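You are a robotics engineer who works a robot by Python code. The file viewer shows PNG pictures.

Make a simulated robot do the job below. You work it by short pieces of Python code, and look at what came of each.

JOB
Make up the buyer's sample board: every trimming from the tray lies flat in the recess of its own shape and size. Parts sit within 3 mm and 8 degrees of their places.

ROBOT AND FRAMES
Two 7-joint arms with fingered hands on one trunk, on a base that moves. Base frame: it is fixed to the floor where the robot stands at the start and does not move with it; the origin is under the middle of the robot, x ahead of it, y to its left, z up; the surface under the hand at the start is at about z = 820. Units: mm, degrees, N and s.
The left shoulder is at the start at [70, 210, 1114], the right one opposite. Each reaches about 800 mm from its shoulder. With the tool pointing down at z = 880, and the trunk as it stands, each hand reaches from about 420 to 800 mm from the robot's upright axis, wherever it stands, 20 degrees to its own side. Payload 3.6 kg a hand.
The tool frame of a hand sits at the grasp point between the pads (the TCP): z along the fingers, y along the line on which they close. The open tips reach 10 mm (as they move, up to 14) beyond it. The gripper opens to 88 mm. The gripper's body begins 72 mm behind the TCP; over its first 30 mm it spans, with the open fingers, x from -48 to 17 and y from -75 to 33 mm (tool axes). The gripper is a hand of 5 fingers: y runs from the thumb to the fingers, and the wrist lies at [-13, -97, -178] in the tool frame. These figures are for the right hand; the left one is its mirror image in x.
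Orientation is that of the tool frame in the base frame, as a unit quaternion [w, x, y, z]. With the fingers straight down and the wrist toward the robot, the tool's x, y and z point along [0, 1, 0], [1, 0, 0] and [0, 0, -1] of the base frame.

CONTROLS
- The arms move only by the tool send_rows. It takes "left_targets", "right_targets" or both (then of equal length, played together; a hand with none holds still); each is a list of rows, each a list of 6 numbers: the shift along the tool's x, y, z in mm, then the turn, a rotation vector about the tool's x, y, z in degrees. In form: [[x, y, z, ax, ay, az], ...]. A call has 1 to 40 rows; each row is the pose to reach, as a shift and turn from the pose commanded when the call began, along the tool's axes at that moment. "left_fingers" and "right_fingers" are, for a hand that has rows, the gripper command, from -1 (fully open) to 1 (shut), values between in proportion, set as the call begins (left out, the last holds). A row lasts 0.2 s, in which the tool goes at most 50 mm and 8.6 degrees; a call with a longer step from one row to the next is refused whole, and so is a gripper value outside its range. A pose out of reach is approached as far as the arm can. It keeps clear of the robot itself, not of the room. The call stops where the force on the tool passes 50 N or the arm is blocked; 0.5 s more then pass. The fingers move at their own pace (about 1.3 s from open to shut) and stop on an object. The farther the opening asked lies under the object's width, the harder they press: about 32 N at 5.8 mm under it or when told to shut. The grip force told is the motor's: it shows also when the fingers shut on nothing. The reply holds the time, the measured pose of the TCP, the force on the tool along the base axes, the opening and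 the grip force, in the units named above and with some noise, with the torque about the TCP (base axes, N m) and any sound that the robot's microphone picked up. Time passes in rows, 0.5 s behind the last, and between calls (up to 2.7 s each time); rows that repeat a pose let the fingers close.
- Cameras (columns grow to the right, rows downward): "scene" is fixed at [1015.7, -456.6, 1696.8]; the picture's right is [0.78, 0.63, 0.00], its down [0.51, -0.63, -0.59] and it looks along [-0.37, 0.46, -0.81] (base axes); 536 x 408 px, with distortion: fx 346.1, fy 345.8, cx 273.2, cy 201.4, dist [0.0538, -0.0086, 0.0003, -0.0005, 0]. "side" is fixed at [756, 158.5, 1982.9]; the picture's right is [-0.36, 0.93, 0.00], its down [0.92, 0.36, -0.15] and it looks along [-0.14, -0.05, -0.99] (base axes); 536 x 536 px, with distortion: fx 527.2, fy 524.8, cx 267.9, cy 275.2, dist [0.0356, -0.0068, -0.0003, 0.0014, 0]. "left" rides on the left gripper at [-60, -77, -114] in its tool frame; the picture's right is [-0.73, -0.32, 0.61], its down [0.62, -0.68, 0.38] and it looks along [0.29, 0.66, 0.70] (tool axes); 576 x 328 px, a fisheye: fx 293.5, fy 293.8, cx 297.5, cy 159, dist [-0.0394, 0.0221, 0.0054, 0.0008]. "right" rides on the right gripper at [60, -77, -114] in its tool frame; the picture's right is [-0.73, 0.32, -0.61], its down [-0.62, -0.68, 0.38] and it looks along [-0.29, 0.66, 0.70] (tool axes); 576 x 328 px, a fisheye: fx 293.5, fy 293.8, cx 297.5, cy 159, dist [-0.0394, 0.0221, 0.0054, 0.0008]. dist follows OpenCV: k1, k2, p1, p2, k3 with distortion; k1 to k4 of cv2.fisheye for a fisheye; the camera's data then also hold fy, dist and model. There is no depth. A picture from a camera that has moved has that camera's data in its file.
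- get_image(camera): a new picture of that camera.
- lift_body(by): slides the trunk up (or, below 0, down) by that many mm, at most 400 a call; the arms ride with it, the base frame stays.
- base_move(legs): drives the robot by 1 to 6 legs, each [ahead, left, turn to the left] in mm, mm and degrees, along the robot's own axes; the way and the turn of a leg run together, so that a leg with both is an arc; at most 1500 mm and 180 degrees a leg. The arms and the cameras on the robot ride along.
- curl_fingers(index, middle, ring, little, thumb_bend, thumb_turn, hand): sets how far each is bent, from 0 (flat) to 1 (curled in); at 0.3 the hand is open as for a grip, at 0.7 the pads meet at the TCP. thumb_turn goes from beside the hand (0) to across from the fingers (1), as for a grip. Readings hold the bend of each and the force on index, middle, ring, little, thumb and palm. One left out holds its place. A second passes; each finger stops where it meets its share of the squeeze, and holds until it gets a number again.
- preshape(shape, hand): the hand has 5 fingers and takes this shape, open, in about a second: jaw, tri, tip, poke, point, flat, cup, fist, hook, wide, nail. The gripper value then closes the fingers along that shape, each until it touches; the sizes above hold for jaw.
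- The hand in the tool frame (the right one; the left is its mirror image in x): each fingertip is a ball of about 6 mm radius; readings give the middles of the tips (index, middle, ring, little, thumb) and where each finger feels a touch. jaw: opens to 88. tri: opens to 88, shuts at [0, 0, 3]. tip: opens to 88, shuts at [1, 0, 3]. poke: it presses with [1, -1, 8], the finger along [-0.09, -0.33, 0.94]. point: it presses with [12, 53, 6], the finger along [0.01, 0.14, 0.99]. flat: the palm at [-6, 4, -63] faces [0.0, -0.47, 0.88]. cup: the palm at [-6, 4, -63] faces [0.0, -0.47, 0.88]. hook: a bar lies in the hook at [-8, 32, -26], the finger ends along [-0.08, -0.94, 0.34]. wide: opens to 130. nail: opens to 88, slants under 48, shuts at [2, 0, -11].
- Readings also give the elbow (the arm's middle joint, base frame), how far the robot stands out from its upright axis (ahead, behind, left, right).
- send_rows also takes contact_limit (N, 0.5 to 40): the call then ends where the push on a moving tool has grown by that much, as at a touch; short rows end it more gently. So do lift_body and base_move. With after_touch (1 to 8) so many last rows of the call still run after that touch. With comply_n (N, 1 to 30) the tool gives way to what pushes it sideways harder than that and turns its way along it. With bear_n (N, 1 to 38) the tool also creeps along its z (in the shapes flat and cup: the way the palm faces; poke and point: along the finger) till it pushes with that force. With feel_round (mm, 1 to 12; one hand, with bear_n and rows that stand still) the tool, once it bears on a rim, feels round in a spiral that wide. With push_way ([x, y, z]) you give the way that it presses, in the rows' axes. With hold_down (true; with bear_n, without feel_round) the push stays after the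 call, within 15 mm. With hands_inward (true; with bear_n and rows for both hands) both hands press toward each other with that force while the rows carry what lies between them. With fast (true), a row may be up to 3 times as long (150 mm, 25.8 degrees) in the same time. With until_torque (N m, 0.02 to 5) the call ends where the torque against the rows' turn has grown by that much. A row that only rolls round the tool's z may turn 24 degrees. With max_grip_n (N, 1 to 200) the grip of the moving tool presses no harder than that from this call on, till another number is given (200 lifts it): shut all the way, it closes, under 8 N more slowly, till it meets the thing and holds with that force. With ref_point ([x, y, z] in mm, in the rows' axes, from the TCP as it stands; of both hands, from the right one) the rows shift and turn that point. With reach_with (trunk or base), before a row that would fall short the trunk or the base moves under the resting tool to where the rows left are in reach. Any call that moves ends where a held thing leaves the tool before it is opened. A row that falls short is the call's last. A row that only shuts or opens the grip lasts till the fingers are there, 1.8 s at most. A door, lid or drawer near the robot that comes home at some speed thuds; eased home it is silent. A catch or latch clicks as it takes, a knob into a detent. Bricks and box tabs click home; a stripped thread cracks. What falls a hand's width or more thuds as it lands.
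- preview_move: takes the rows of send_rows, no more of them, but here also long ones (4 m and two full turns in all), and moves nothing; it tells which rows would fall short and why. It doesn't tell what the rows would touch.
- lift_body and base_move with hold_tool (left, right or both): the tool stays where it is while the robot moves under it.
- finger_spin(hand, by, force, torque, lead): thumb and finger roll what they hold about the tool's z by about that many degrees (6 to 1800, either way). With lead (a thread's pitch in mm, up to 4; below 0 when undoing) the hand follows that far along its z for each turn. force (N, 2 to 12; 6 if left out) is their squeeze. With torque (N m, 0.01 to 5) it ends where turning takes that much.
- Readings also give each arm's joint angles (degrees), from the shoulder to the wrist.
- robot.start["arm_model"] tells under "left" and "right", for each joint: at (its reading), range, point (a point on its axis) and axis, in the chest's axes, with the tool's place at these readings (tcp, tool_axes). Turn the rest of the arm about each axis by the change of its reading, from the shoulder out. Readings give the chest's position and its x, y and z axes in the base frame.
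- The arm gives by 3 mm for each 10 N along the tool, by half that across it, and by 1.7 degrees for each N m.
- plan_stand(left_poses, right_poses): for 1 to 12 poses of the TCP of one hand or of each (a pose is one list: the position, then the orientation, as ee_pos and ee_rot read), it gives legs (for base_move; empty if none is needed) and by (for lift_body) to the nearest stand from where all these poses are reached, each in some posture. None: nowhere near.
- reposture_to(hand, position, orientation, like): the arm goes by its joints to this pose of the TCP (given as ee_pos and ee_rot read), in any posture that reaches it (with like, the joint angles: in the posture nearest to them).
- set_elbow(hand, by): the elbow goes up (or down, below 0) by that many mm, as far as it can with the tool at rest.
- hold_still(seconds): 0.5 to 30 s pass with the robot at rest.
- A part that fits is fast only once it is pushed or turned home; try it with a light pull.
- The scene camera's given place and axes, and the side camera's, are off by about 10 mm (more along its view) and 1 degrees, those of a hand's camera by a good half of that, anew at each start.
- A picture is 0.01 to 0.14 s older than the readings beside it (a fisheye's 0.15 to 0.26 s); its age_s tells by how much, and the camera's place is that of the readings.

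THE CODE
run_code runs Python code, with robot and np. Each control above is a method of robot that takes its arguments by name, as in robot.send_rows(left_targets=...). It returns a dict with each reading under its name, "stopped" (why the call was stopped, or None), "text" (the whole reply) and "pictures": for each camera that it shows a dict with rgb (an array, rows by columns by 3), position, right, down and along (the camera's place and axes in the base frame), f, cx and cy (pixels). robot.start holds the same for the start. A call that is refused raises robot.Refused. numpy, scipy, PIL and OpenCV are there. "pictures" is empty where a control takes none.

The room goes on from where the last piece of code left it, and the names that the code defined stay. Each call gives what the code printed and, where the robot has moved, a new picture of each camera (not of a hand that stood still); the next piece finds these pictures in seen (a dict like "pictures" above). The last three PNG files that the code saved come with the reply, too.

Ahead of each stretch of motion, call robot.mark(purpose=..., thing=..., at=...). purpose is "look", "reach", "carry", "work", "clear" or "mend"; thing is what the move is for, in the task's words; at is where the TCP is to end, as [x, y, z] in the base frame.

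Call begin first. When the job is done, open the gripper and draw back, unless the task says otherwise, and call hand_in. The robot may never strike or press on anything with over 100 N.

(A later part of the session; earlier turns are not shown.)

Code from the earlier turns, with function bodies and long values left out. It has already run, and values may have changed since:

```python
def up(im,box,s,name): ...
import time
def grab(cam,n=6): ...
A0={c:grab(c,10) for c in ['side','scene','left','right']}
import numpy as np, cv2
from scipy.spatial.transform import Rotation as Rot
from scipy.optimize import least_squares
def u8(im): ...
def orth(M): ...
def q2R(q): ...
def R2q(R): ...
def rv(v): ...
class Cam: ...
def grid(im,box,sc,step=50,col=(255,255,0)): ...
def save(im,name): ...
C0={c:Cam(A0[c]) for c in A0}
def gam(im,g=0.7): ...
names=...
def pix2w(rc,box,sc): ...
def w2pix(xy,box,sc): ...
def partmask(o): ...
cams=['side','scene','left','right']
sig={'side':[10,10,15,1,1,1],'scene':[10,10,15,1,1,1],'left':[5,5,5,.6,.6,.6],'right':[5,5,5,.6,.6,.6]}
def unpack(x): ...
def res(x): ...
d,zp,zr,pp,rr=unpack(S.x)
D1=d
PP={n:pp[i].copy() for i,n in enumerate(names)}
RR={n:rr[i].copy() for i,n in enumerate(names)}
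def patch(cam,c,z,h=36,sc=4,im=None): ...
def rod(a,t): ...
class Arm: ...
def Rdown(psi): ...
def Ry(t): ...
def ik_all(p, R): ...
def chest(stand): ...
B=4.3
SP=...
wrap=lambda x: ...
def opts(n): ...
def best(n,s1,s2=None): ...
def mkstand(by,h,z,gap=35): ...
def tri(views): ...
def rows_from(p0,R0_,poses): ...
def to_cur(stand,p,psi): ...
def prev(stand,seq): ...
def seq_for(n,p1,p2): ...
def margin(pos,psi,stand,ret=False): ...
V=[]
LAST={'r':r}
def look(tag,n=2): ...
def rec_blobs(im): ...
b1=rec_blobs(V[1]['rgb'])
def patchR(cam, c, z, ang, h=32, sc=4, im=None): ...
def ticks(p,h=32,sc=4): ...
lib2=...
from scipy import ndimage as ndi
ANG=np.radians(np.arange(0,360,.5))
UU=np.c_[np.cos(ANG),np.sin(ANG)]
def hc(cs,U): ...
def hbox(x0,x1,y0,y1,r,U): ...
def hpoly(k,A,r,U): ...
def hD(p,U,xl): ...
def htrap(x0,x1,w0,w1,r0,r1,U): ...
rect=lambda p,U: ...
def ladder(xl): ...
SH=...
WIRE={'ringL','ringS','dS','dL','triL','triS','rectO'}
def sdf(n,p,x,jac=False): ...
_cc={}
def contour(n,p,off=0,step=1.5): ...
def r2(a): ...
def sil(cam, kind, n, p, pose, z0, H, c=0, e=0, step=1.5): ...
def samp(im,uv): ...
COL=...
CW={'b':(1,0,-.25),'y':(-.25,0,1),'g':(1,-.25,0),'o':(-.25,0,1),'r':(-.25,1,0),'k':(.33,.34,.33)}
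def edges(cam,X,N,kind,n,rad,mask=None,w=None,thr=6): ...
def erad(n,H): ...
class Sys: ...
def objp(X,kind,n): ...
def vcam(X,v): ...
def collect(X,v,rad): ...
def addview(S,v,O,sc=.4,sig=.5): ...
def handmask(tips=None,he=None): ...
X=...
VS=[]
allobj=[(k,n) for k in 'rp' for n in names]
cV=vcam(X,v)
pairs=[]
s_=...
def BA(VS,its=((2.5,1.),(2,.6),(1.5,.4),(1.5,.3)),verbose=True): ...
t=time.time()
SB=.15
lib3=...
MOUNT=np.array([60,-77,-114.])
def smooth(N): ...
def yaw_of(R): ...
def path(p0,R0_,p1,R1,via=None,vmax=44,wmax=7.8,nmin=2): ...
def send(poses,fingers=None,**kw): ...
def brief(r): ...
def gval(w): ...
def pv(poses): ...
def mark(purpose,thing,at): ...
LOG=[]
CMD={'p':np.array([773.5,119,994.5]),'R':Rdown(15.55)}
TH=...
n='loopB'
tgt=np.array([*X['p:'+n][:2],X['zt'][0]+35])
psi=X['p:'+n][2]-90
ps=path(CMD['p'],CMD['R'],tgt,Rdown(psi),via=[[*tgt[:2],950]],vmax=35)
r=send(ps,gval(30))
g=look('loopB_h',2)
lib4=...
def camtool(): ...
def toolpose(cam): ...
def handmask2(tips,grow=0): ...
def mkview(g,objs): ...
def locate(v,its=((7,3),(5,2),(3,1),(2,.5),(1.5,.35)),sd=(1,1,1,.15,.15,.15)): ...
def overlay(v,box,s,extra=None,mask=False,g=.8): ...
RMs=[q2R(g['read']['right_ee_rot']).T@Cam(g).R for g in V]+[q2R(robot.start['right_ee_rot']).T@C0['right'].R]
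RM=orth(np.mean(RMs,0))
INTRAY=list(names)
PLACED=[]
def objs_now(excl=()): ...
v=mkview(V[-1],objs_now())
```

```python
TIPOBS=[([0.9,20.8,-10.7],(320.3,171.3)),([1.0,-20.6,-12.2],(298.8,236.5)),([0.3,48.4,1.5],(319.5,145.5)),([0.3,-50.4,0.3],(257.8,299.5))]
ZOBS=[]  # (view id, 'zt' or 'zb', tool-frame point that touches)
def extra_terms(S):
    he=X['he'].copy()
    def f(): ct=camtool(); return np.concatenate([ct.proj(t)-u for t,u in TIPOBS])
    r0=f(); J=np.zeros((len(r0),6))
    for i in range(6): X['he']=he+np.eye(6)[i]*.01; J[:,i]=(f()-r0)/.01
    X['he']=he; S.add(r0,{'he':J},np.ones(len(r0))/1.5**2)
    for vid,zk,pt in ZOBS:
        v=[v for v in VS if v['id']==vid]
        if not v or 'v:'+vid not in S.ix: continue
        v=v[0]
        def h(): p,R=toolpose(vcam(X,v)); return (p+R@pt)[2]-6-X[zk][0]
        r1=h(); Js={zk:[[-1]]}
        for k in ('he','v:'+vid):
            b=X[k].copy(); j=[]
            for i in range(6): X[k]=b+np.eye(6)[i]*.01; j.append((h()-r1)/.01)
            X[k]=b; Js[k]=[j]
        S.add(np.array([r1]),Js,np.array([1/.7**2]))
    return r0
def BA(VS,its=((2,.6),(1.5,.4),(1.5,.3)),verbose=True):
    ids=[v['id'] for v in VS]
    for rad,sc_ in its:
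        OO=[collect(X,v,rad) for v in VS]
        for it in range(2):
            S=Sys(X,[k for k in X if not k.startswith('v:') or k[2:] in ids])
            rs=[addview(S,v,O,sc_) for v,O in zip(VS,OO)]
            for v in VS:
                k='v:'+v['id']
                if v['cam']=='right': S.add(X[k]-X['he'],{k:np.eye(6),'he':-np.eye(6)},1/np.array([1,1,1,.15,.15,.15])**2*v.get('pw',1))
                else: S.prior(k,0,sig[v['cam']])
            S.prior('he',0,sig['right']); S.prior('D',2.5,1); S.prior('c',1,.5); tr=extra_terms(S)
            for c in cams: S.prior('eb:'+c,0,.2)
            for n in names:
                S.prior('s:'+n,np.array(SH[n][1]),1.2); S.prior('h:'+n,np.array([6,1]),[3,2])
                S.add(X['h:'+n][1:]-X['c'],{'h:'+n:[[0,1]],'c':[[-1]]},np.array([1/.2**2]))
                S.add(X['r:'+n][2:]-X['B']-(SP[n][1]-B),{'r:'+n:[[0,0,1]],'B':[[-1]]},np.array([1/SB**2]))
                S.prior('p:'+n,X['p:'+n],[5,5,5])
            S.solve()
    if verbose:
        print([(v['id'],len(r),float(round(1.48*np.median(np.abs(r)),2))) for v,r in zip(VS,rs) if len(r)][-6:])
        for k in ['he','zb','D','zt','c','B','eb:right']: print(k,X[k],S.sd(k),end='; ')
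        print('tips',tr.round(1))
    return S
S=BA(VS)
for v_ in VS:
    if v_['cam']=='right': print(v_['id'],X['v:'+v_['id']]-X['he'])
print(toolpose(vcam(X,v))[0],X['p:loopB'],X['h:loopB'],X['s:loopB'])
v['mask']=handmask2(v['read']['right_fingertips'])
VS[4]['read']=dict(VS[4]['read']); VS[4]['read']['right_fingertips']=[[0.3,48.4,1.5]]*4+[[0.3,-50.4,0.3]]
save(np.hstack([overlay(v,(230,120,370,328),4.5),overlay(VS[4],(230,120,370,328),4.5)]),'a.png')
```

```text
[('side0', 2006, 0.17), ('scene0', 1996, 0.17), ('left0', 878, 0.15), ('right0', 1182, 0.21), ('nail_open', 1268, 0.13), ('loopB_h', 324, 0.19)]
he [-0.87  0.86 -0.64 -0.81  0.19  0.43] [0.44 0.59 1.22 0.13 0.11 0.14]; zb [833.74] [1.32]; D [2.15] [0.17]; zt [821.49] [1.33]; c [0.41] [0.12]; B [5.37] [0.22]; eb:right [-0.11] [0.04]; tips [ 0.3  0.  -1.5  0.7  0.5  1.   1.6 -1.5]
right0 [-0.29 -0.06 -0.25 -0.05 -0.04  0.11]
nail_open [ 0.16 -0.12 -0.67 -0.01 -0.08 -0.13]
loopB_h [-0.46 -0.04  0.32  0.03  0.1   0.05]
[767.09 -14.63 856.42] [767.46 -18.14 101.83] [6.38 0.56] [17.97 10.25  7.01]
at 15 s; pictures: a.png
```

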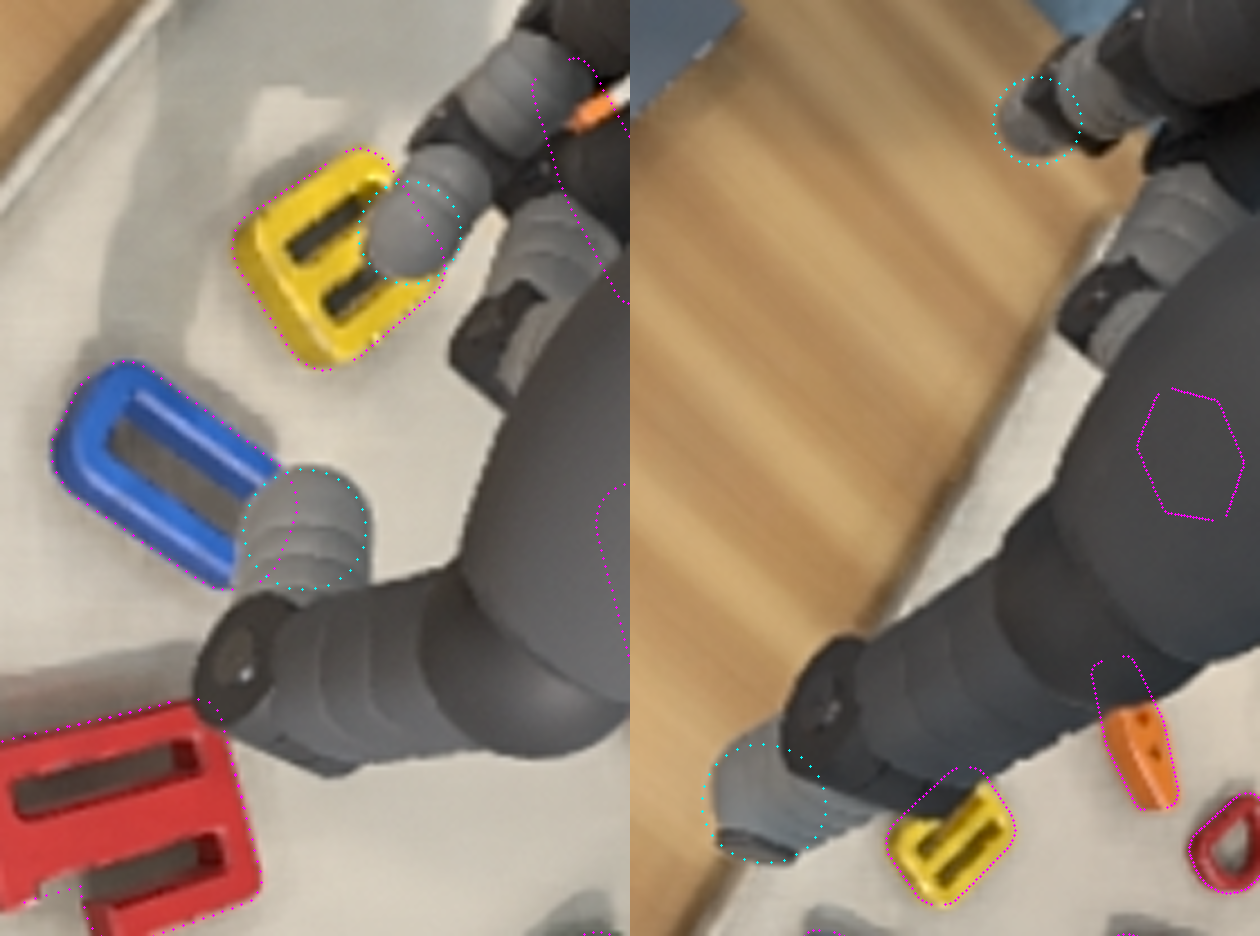

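```python
def delta_to(pt,Rt,pe,Re,tilt=False):
    # commanded pose that brings the tool from its seen pose (pe,Re) to (pt,Rt)
    dR=Rt@Re.T
    if not tilt: dR=rv([0,0,wrap(yaw_of(Rt)-yaw_of(Re))])
    return CMD['p']+(pt-pe),dR@CMD['R']
def still(k): return [(CMD['p'].copy(),CMD['R'])]*k
n='loopB'; pe,Re=toolpose(vcam(X,v)); tips=np.array(v['read']['right_fingertips']); mid=(tips[0]+tips[4])/2
psi=X['p:'+n][2]-90; Rt=Rdown(psi); pt=np.array([*X['p:'+n][:2],0])-Rt@[mid[0],mid[1],0]; pt[2]=X['zt'][0]+4+6+max(tips[0][2],tips[4][2])
p1,R1=delta_to(pt,Rt,pe,Re); print(pt,p1-CMD['p'])
mark('reach',TH[n],pt)
r=send(path(CMD['p'],CMD['R'],p1,R1,via=[[*p1[:2],p1[2]+20]],vmax=14)); brief(r)
r=send(still(3),bear_n=3); brief(r)
g=look('loopB_t',2)
v=mkview(g,objs_now()); print(locate(v),X['v:'+v['id']]-X['he'],toolpose(vcam(X,v))[0])
save(overlay(v,(210,120,400,328),5),'a.png')
```

```text
[767.56 -19.09 820.79] [  0.47  -4.46 -35.63]
t 16.3 stop None pos [766.1, -17.6, 821.7] yaw 12.2 F [0.0, -1.0, 2.2] w 29.7 g 0.1 ff [0.8, 0.0, 0.1, 0.1, 0.4, 0.1] tips [0.9, 20.8, -10.7] [1.0, -20.6, -12.2] q [  55.  114. -100.  102.   63.  -11.   42.]
    right_touch : [[0.1, 31.6, -8.8], None, None, None, [-1.3, -39.0, -8.5]]
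    right joints allow a turn about the tool's z of : [80.0, 0.0]
t 17.0 stop None pos [766.2, -18.1, 821.7] yaw 12.2 F [-0.6, -0.4, 2.3] w 29.9 g 0.0 ff [2.3, 0.0, 0.1, 0.0, 0.3, 0.0] tips [1.6, 20.8, -9.6] [1.5, -22.2, -12.4] q [  54.  114. -100.  102.   63.  -11.   42.]
    left_mean force : [0.04, -0.18, 0.03]
    right_mean force : [-0.15, -0.13, 1.65]
    right_touch : [[0.7, 32.6, -9.5], None, None, None, None]
    right joints allow a turn about the tool's z of : [80.0, 0.0]
(218, np.float64(0.36)) [-0.78 -1.59  1.57 -0.06  0.05 -0.02] [767.74 -18.83 821.43]
at 17 s; pictures: scene, right, side, a.png
```

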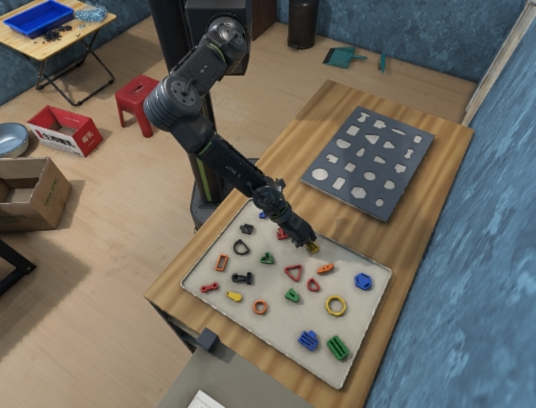

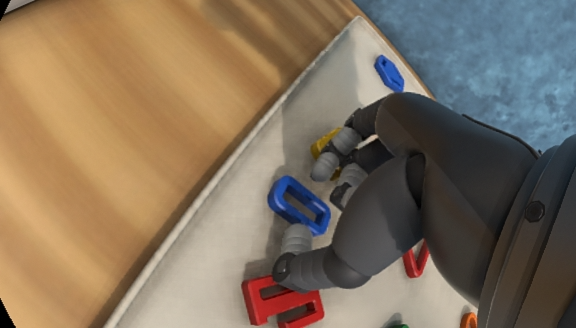

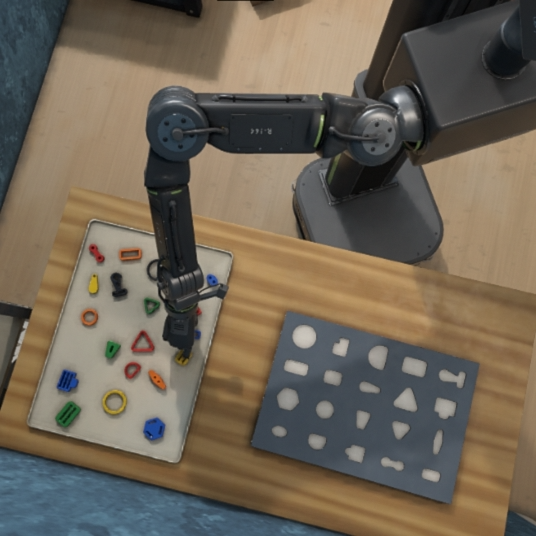

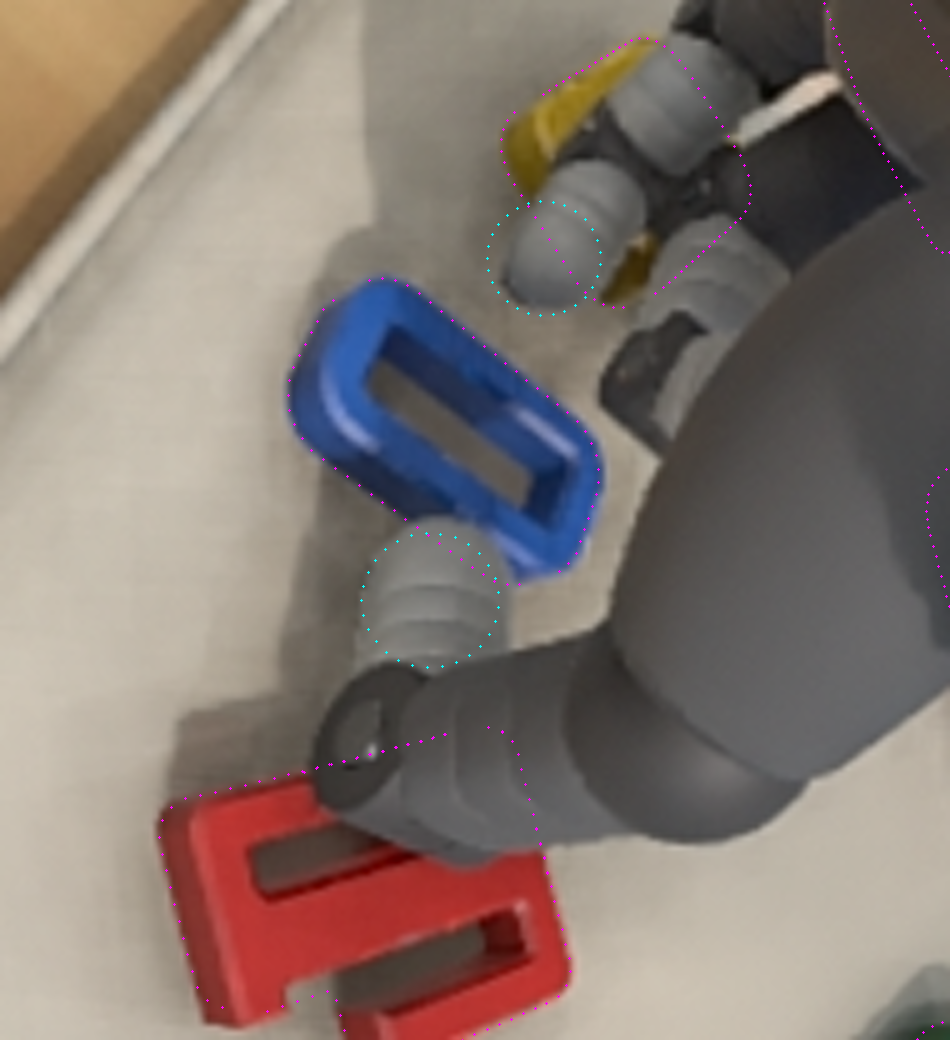

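```python
mark('mend',TH[n],CMD['p']+[0,0,28])
r=send(path(CMD['p'],CMD['R'],CMD['p']+[0,0,28],CMD['R'],vmax=14)); brief(r)
r=robot.preshape(shape='tip',hand='right'); LAST['r']=r; brief(r)
r=send(still(1),gval(29)); brief(r)
g=look('loopB_h2',2)
v=mkview(g,objs_now()); print(locate(v),X['v:'+v['id']]-X['he'],toolpose(vcam(X,v))[0])
save(overlay(v,(190,100,420,328),4.5,mask=True),'a.png')
```

```text
t 18.3 stop None pos [767.6, -17.5, 850.8] yaw 12.2 F [0.6, 0.4, 0.4] w 31.4 g 0.1 ff [0.1, 0.0, 0.0, 0.0, 0.0, 0.1] tips [0.8, 21.4, -10.2] [1.3, -22.4, -11.8] q [ 47. 117. -92. 104.  72. -11.  36.]
    right joints allow a turn about the tool's z of : [80.0, 0.0]
t 19.2 stop None pos [767.3, -17.3, 850.7] yaw 12.2 F [-0.5, -0.6, 0.8] w 81.2 g 0.2 ff [0.1, 0.0, 0.0, 0.0, 0.0, 0.0] tips [0.3, 48.6, 1.8] [1.1, -50.5, 0.2] q [ 47. 117. -92. 105.  72. -11.  36.]
t 20.9 stop None pos [767.3, -17.3, 850.7] yaw 12.2 F [-0.1, -0.1, -0.5] w 25.2 g 0.1 ff [0.0, 0.0, 0.0, 0.0, 0.0, 0.0] tips [0.2, 16.2, 3.1] [0.1, -18.1, 2.2] q [ 47. 117. -92. 105.  72. -11.  36.]
    left_mean force : [0.03, 0.07, 0.02]
    right_mean force : [0.1, 0.09, 0.07]
    right joints allow a turn about the tool's z of : [80.0, 0.0]
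(292, np.float64(0.52)) [-0.06 -0.21  0.78 -0.14 -0.03  0.05] [767.71 -18.73 848.36]
at 21 s; pictures: scene, right, side, a.png
```

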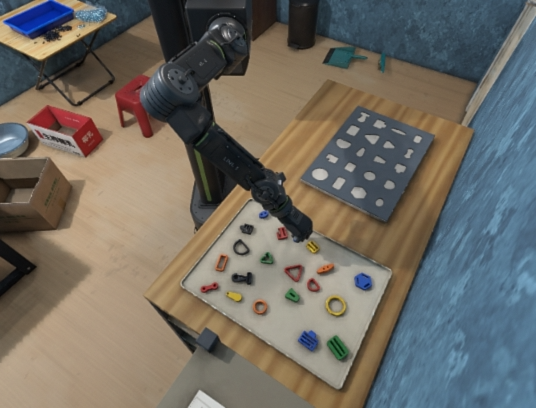

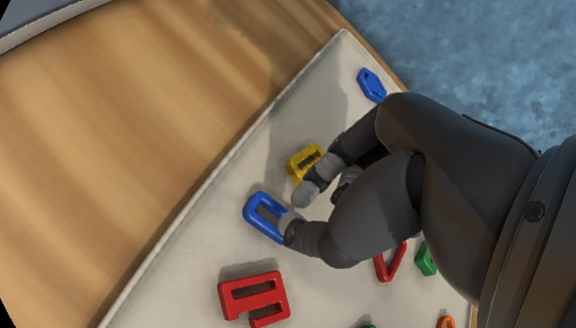

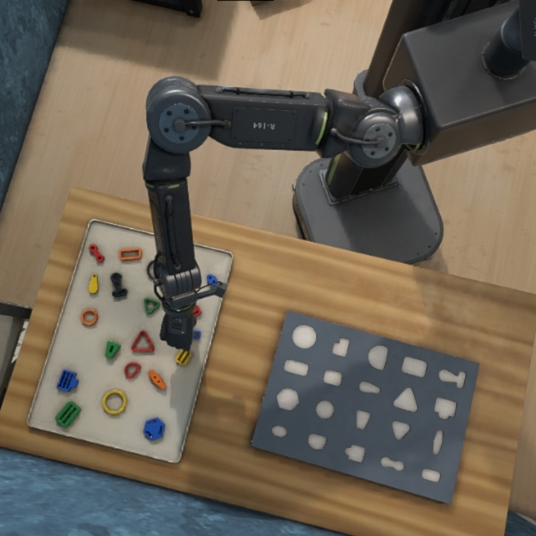

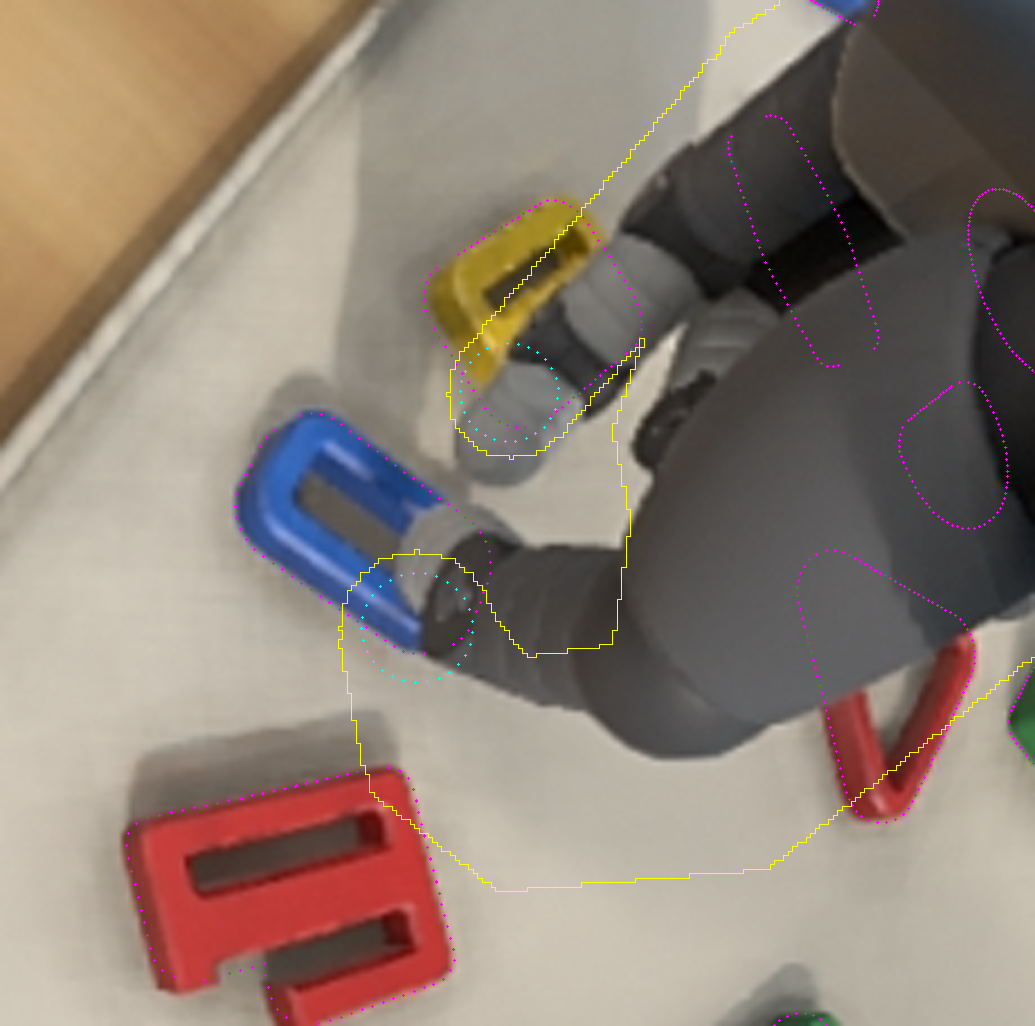

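```python
r=robot.hold_still(seconds=0.5); LAST['r']=r; brief(r); print(r['right_bend'],r['right_fingertips'])
print(LOG[-1][1]['right_bend'])
```

```text
t 21.4 stop None pos [767.3, -17.3, 850.7] yaw 12.2 F [-0.2, 0.3, 0.2] w 29.3 g 0.0 ff [0.1, 0.0, 0.0, 0.0, 0.1, 0.0] tips [-0.4, 20.4, 2.6] [-0.2, -21.4, 2.8] q [ 47. 117. -92. 105.  72. -11.  36.]
    left_mean force : [0.17, 0.35, 0.35]
    right_mean force : [-0.03, 0.21, 0.2]
[0.57, 0.93, 0.95, 0.96, 0.57, 1.0] [[-0.4, 20.4, 2.6], [-6.8, -3.4, -39.0], [-20.9, -5.5, -47.1], [-30.9, -6.3, -51.9], [-0.2, -21.4, 2.8]]
[0.61, 0.93, 0.95, 0.96, 0.58, 1.0]
at 21 s; pictures: scene, right, side
```

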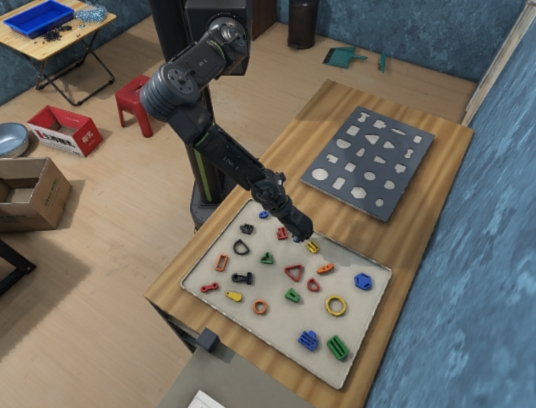

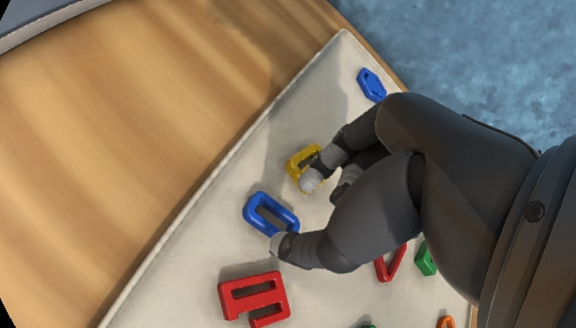

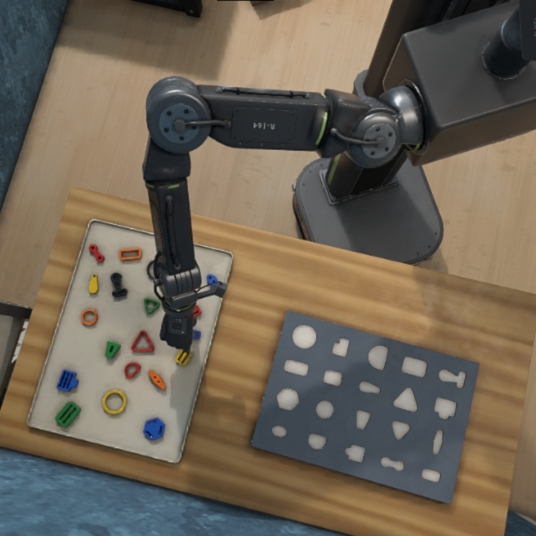

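```python
def handmask2(tips,grow=0):
    ct=camtool(); m=np.zeros((328,576),np.uint8); I=lambda u:(int(round(u[0])),int(round(u[1])))
    cv2.fillPoly(m,[np.array([(576,100),(420,85),(385,87),(362,110),(345,135),(338,160),(326,195),(328,215),(322,240),(322,268),(345,280),(425,240),(470,328),(576,328)])],1)
    cv2.fillPoly(m,[np.array([(0,0),(34,0),(0,55)]),np.array([(0,270),(0,328),(30,328)])],1)
    ui=ct.proj(tips[0]); ut=ct.proj(tips[4]); ip=ut+np.array([9,3])
    cv2.line(m,I(ui),(372,122),1,27+2*grow); cv2.line(m,I(ui),I(ui+[20,-22]),1,28+2*grow)
    cv2.line(m,I(ut),I(ip),1,31+2*grow); cv2.line(m,I(ip+[6,0]),(340,int(247+(ut[1]-240)*.25)),1,42+2*grow)
    return m>0
g=look('loopB_h3',2); v=mkview(g,objs_now()); print(locate(v),toolpose(vcam(X,v))[0]); VS.append(v)
im1=overlay(v,(220,120,400,300),4,mask=True)
pe,Re=toolpose(vcam(X,v)); TM=np.array([0,-0.5,2.7])
psi=X['p:'+n][2]-90; Rt=Rdown(psi); pt=np.array([*X['p:'+n][:2],X['zt'][0]+6+1.5])-Rt@TM
p1,R1=delta_to(pt,Rt,pe,Re); print(pt,p1-CMD['p'])
mark('reach',TH[n],pt)
r=send(path(CMD['p'],CMD['R'],p1,R1,vmax=12)); brief(r)
r=send(still(3),bear_n=2); brief(r)
g=look('loopB_t2',2)
v=mkview(g,objs_now()); print(locate(v),X['v:'+v['id']]-X['he'],toolpose(vcam(X,v))[0])
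save(np.hstack([im1,overlay(v,(220,120,400,300),4)]),'a.png')
```

```text
(336, np.float64(0.53)) [767.79 -18.8  848.35]
[767.95 -18.03 831.69] [  0.16   0.76 -16.66]
t 22.2 stop None pos [767.9, -16.7, 834.5] yaw 11.6 F [0.8, -0.3, 3.7] w 29.7 g 0.1 ff [0.1, 0.1, 0.1, 0.0, 2.9, 0.1] tips [-0.4, 20.4, 2.6] [-1.0, -21.2, 2.5] q [ 52. 115. -96. 103.  65. -12.  42.]
    right_touch : [None, None, None, None, [1.8, -24.9, 10.7]]
    right joints allow a turn about the tool's z of : [80.0, 0.0]
t 23.3 stop None pos [767.9, -16.8, 834.5] yaw 11.7 F [-0.3, -0.2, 0.9] w 29.9 g 0.1 ff [0.0, 0.1, 0.1, 0.0, 0.5, 0.0] tips [-0.4, 20.4, 2.6] [1.3, -20.9, 2.8] q [ 52. 115. -96. 103.  65. -12.  42.]
    left_mean force : [0.06, -0.01, -0.27]
    right_mean force : [-0.31, -0.43, 2.25]
    right_touch : [None, None, None, None, [4.1, -24.1, 10.6]]
    right joints allow a turn about the tool's z of : [80.0, 0.0]
(299, np.float64(0.5)) [ 1.04 -0.86  2.27 -0.11  0.01 -0.06] [769.65 -17.93 832.38]
at 23 s; pictures: scene, right, side, a.png
```

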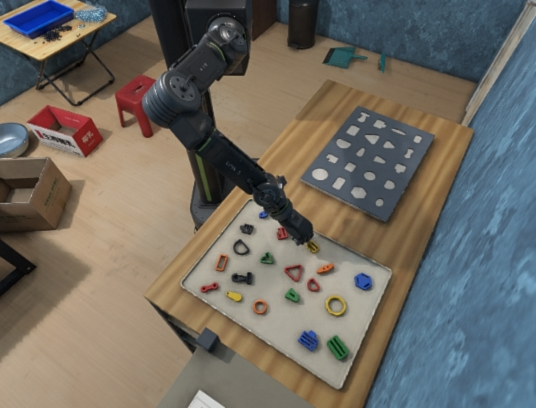

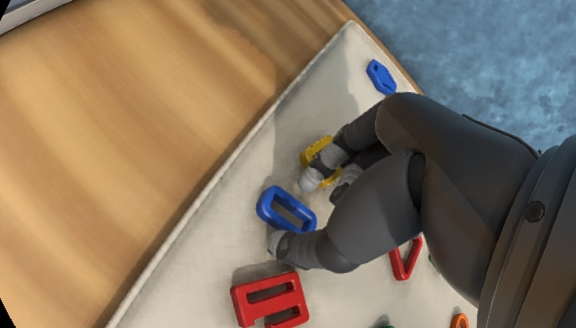

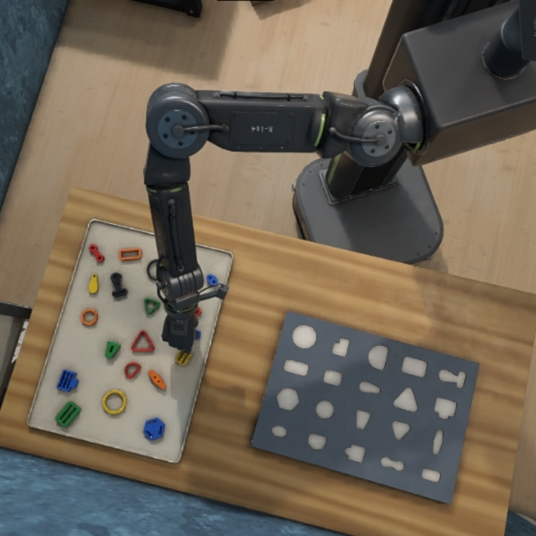

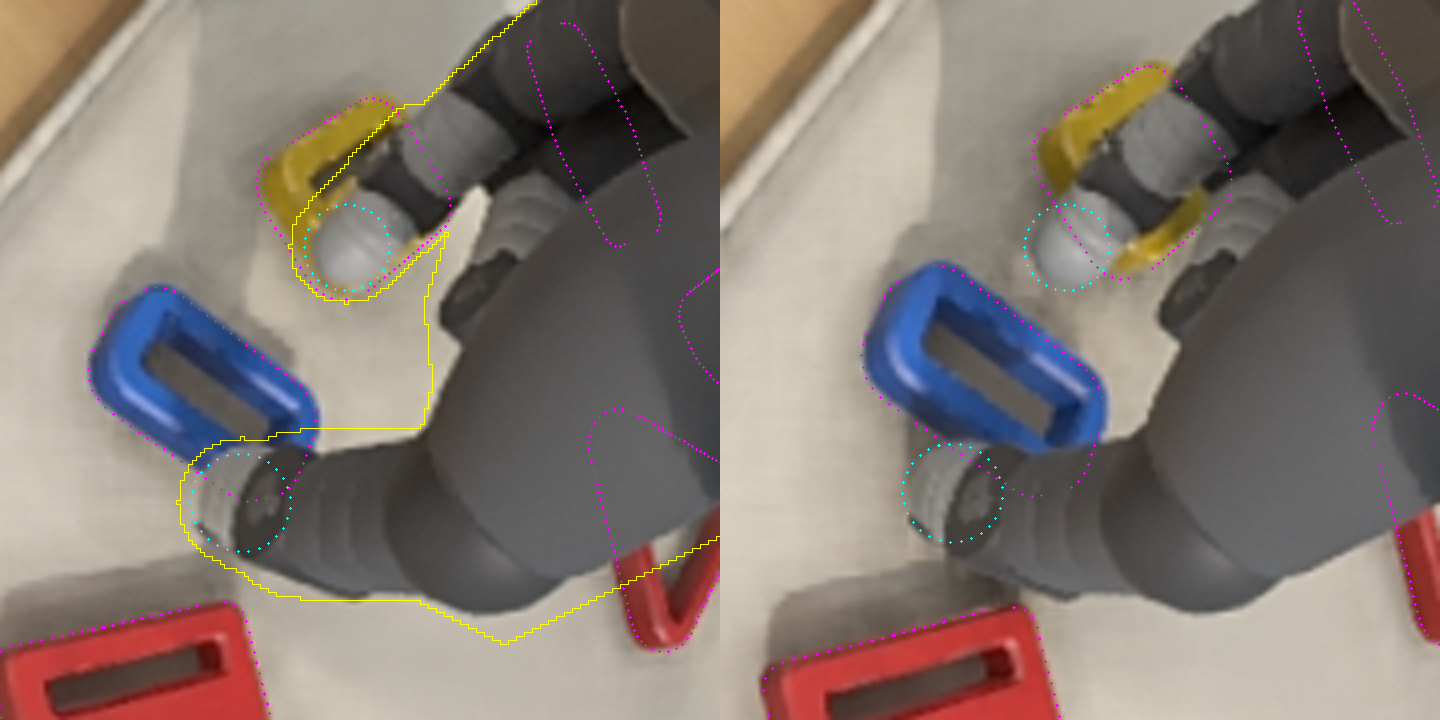

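```python
VS.append(v); 
mark('reach',TH[n],pt)
r=send(still(1),1.0,bear_n=2,max_grip_n=5); brief(r)
r=robot.hold_still(seconds=0.5); LAST['r']=r; brief(r)
g=look('loopB_c',2)
v=mkview(g,objs_now()); print(locate(v),X['v:'+v['id']]-X['he'],toolpose(vcam(X,v))[0])
save(overlay(v,(220,120,400,300),6),'a.png')
```

```text
t 24.9 stop None pos [767.7, -16.8, 835.0] yaw 11.6 F [-0.6, 0.1, 0.5] w 12.2 g 5.3 ff [5.9, 0.0, 0.1, 0.0, 5.4, 0.1] tips [0.2, 12.6, 4.0] [0.1, -13.7, 2.6] q [ 52. 115. -96. 103.  65. -12.  42.]
    right_touch : [[-0.3, 9.8, 5.2], None, None, None, [0.1, -9.5, 3.0]]
    right joints allow a turn about the tool's z of : [80.0, 0.0]
t 25.4 stop None pos [767.7, -16.8, 835.0] yaw 11.6 F [0.5, -0.9, 0.9] w 12.3 g 5.6 ff [5.9, 0.1, 0.1, 0.0, 5.2, 0.0] tips [0.2, 12.6, 4.0] [0.1, -13.7, 2.6] q [ 52. 115. -96. 103.  65. -12.  42.]
    left_mean force : [-0.2, -0.12, -0.24]
    right_mean force : [0.18, 0.29, 1.42]
    right_touch : [[0.7, 10.0, 5.0], None, None, None, [-0.1, -10.3, 3.3]]
(259, np.float64(0.28)) [ 1.16 -1.09  1.31 -0.13 -0.12  0.04] [768.86 -17.38 833.47]
at 25 s; pictures: scene, right, side, a.png
```

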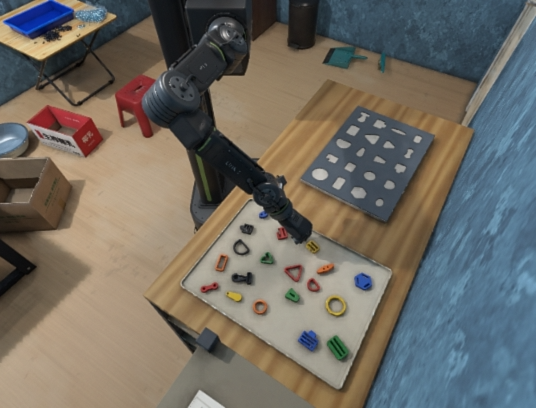

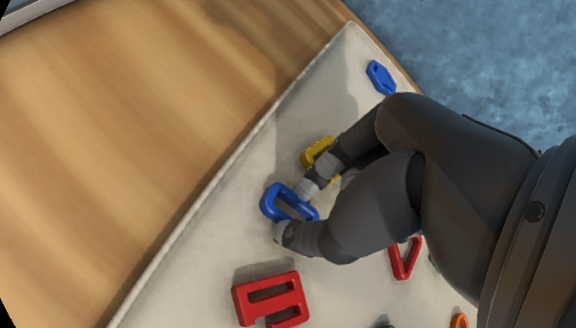

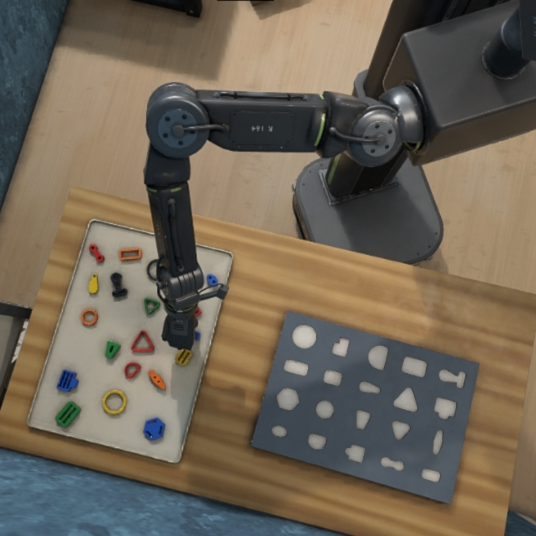

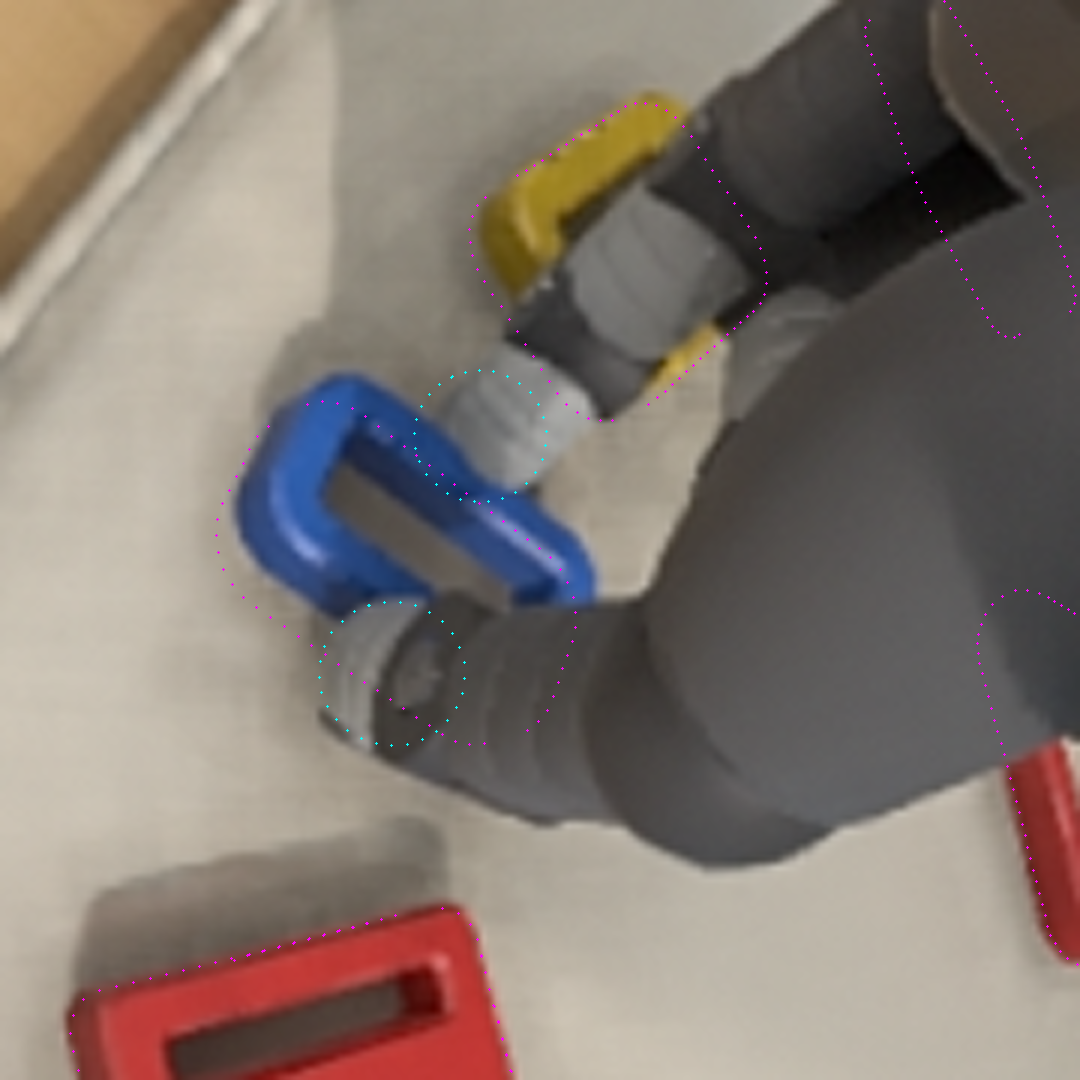

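```python
lib5=r'''
FL=np.array([[0,1,0],[1,0,0],[0,0,-1.]])  # tool frame -> level frame (as the base frame at yaw 0)
def partcam(v,q):
    ct=camtool(); ct.im=v['rgb']; Rp=rv([q[4],q[5],0])@rv([0,0,q[3]])
    H=X['h:'+v['held']][0]; t=np.array(q[:3])-Rp@[0,0,H/2]
    ct.p=Rp.T@(FL@ct.p-t); ct.R=Rp.T@FL@ct.R; return ct
def inhand(v,n,q0,sd=(.7,2,1.5,5,3,3),w=None,its=((6,3),(4,1.5),(2.5,.8),(1.5,.4)),mask=None,qs=None):
    # q: middle of the part (x ahead, y left, z up of the TCP), its turn, its tilts
    v['held']=n; q0=np.array(q0,float); q=q0.copy() if qs is None else np.array(qs,float); H,c=X['h:'+n]; e=erad(n,H); p=X['s:'+n]
    for rad,sc_ in its:
        cam=partcam(v,q); P,N,fr,dz,ins=sil(cam,'p',n,p,np.zeros(3),0,H,c,e,step=1.)
        ok,uv,s,g=edges(cam,P,N,'p',n,rad,v['mask'] if mask is None else mask,w=w); z=(fr*H+dz)[ok]; uv=uv[ok]; s=s[ok]; ins=ins[ok]
        def f(q):
            Y=partcam(v,q).hit(uv,z); return (sdf(n,p,Y[:,:2])[0]+c+ins)*s+X['eb:right'][0]
        for it in range(3):
            r=f(q); J=np.stack([(f(q+np.eye(6)[i]*.02)-r)/.02 for i in range(6)],1); W=1/max(.8,sc_)**2/(1+(r/sc_)**2)
            A=(J*W[:,None]).T@J+np.diag(1/np.array(sd)**2); q=q-np.linalg.solve(A,(J*W[:,None]).T@r+(q-q0)/np.array(sd)**2)
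    v['q']=q; v['quv']=uv
    return q,np.sqrt(np.diag(np.linalg.inv(A))),len(r),round(1.48*np.median(np.abs(r)),2)
def helddots(v,q=None):
    n=v['held']; H,c=X['h:'+n]; cam=partcam(v,v['q'] if q is None else q); return cam.proj(sil(cam,'p',n,X['s:'+n],np.zeros(3),0,H,c,erad(n,H))[0])
def part_world(v,q=None):
    q=v['q'] if q is None else q; pe,Re=toolpose(vcam(X,v)); Rp=Re@FL@rv([q[4],q[5],0])@rv([0,0,q[3]])
    return pe+Re@FL@q[:3],Rp
'''
open('lib5.py','w').write(lib5); exec(lib5)
vc=v; vc['objs']=objs_now(['loopB']); INTRAY.remove('loopB')
S=BA(VS); print(X['s:loopB'],X['h:loopB']); print(locate(vc))
print(inhand(vc,'loopB',[-.5,0,-7,90,0,0])); pw,Rw=part_world(vc); print(pw,pw[2]-X['h:loopB'][0]/2-X['zt'][0],X['p:loopB'])
mark('carry',TH[n],CMD['p']+[0,0,24])
r=send([(CMD['p']+[0,0,z],CMD['R']) for z in (6,14,24,24)]); brief(r)
g=look('loopB_l',2); v=mkview(g,objs_now()); print(locate(v))
print(inhand(v,'loopB',[-.5,0,-7,90,0,0]))
save(np.hstack([overlay(u,(245,160,345,270),7,extra=[(helddots(u),(255,255,0))]) for u in (vc,v)]),'a.png')
```

```text
[('left0', 877, 0.16), ('right0', 1176, 0.21), ('nail_open', 1264, 0.14), ('loopB_h', 326, 0.23), ('loopB_h3', 335, 0.21), ('loopB_t2', 300, 0.25)]
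he [-0.76  0.79 -0.48 -0.86  0.14  0.4 ] [0.43 0.56 1.19 0.12 0.1  0.13]; zb [834.17] [1.2]; D [2.13] [0.16]; zt [821.77] [1.2]; c [0.55] [0.11]; B [5.39] [0.21]; eb:right [-0.13] [0.04]; tips [ 0.3 -0.1 -1.6  0.8  0.6  0.9  1.3 -1.4]
[18.04 10.22  7.02] [7.08 0.72]
(260, np.float64(0.24))
(array([ 0.21, -0.14, -6.1 , 90.15, -0.06,  1.96]), array([0.52, 0.31, 0.76, 1.4 , 1.4 , 1.96]), 45, np.float64(0.16))
[768.34 -17.46 827.4 ] 2.0931258198079377 [766.91 -17.97 101.6 ]
t 26.5 stop None pos [769.2, -16.8, 856.8] yaw 11.7 F [-0.6, 0.1, -0.4] w 11.5 g 5.0 ff [5.0, 0.1, 0.0, 0.0, 4.7, 0.0] tips [0.2, 12.6, 4.0] [0.1, -13.7, 2.6] q [ 46. 118. -90. 105.  73. -12.  36.]
    right_touch : [[-0.3, 9.0, 3.5], None, None, None, [-0.1, -10.1, 3.6]]
    right joints allow a turn about the tool's z of : [80.0, 0.0]
(297, np.float64(0.23))
(array([ 0.18,  0.1 , -6.19, 90.11, -0.35,  1.4 ]), array([0.52, 0.31, 0.76, 1.38, 1.4 , 1.96]), 45, np.float64(0.16))
at 26 s; pictures: scene, right, side, a.png
```

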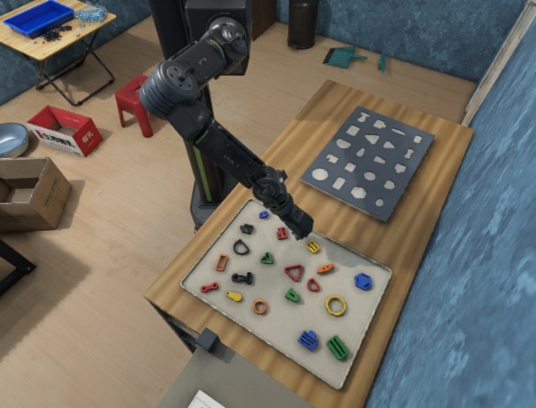

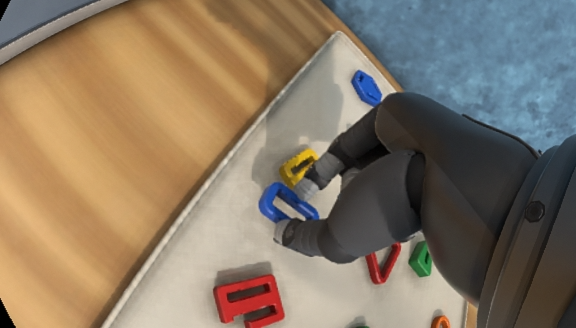

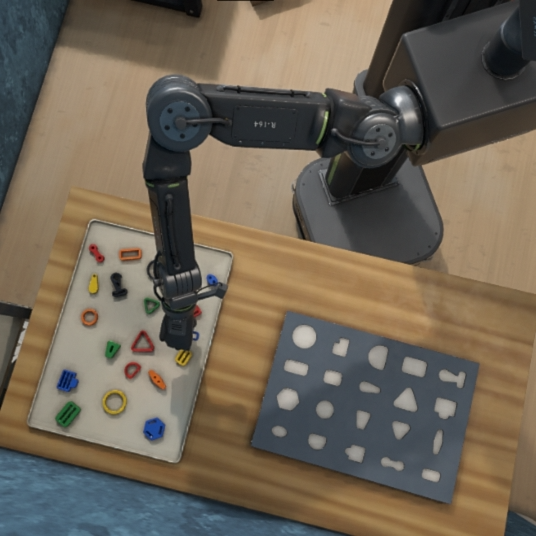

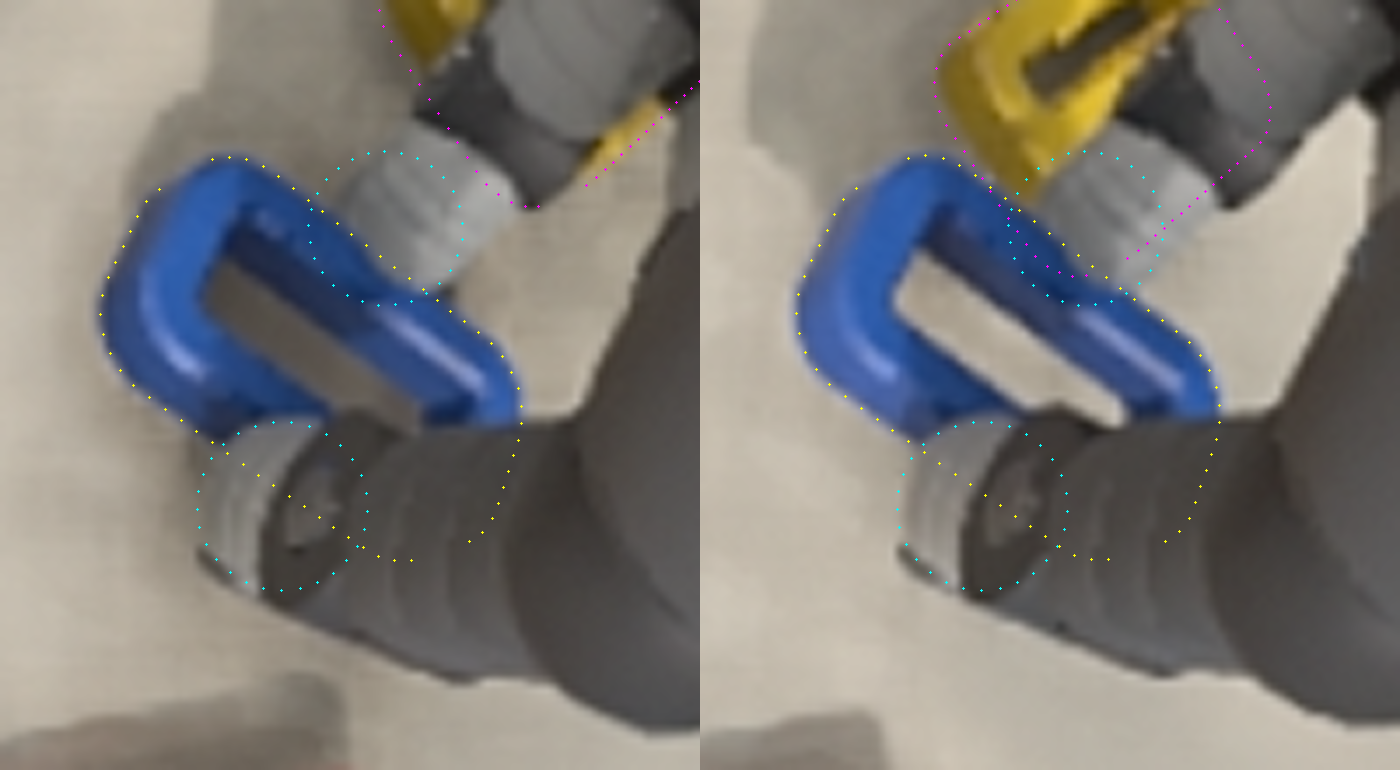

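```python
def place_pose(n,q,th,hz):
    # tool pose that puts the held part's underside hz over the board's top, on its recess (th: its angle there)
    psi=th-q[3]; Rt=Rdown(psi); c=np.array([*X['r:'+n][:2],X['zb'][0]+hz+X['h:'+n][0]/2]); return c-Rt@FL@q[:3],Rt
Q=v['q']; pe,Re=toolpose(vcam(X,v)); pt,Rt=place_pose(n,Q,X['r:'+n][2],24); p1,R1=delta_to(pt,Rt,pe,Re)
p0_=CMD['p']; ps=path(p0_,CMD['R'],p1,R1,via=[p0_+[10,40,45],p1+[0,-40,45]])+[(p1,R1)]; print(pt,len(ps),pv(ps))
mark('carry',TH[n],pt)
r=send(ps); brief(r)
g=look('loopB_ph',2); v=mkview(g,objs_now()); v['held']=n
def addheld(v,q,grow=5):
    m=v['mask'].astype(np.uint8); u=helddots(v,q); hull=cv2.convexHull(u.round().astype(np.int32)); cv2.fillPoly(m,[hull],1); cv2.polylines(m,[hull],True,1,2*grow); v['hmask']=v['mask']; v['mask']=m>0
addheld(v,Q); print(locate(v,sd=(1.5,1.5,1.5,.15,.15,.15)),X['v:'+v['id']]-X['he'])
print(inhand(v,n,[-.5,0,-7,90,0,0],mask=v['hmask'],qs=Q))
pw,Rw=part_world(v); print(pw,np.degrees(np.arctan2(Rw[1,0],Rw[0,0])),X['r:'+n])
save(overlay(v,(170,120,400,328),5,extra=[(helddots(v),(255,255,0))]),'a.png')
```

```text
[857.37 544.13 867.9 ] 17 every row is in reach
t 27.8 stop stopped in row 5 (right hand): the held thing left the tool; the commanded pose is now the measured one pos [782.3, 53.1, 880.3] yaw 11.0 F [0.7, 0.4, 0.4] w 0.0 g 4.1 ff [0.0, 0.0, 0.0, 0.1, 0.1, 0.1] tips [0.8, 4.4, 3.6] [-0.4, -6.5, 4.0] q [ 52. 114. -83. 112.  61. -28.  51.]
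    right joints allow a turn about the tool's z of : [60.0, 0.0]
    stopped in row 5 (right hand) : the held thing left the tool; the commanded pose is now the measured one
(477, np.float64(0.19)) [-1.8  -3.85  0.73 -0.21  0.07 -0.17]
numpy/_core/fromnumeric.py:3860: RuntimeWarning: Mean of empty slice.
  return _methods._mean(a, axis=axis, dtype=dtype,
numpy/_core/_methods.py:144: RuntimeWarning: invalid value encountered in scalar divide
  ret = ret.dtype.type(ret / rcount)
(array([-0.5,  0. , -7. , 90. ,  0. ,  0. ]), array([0.7, 2. , 1.5, 5. , 3. , 3. ]), 0, np.float64(nan))
[781.43  56.2  872.93] 101.0618611983429 [857.54 544.25  95.4 ]
at 28 s; pictures: scene, right, side, a.png
```

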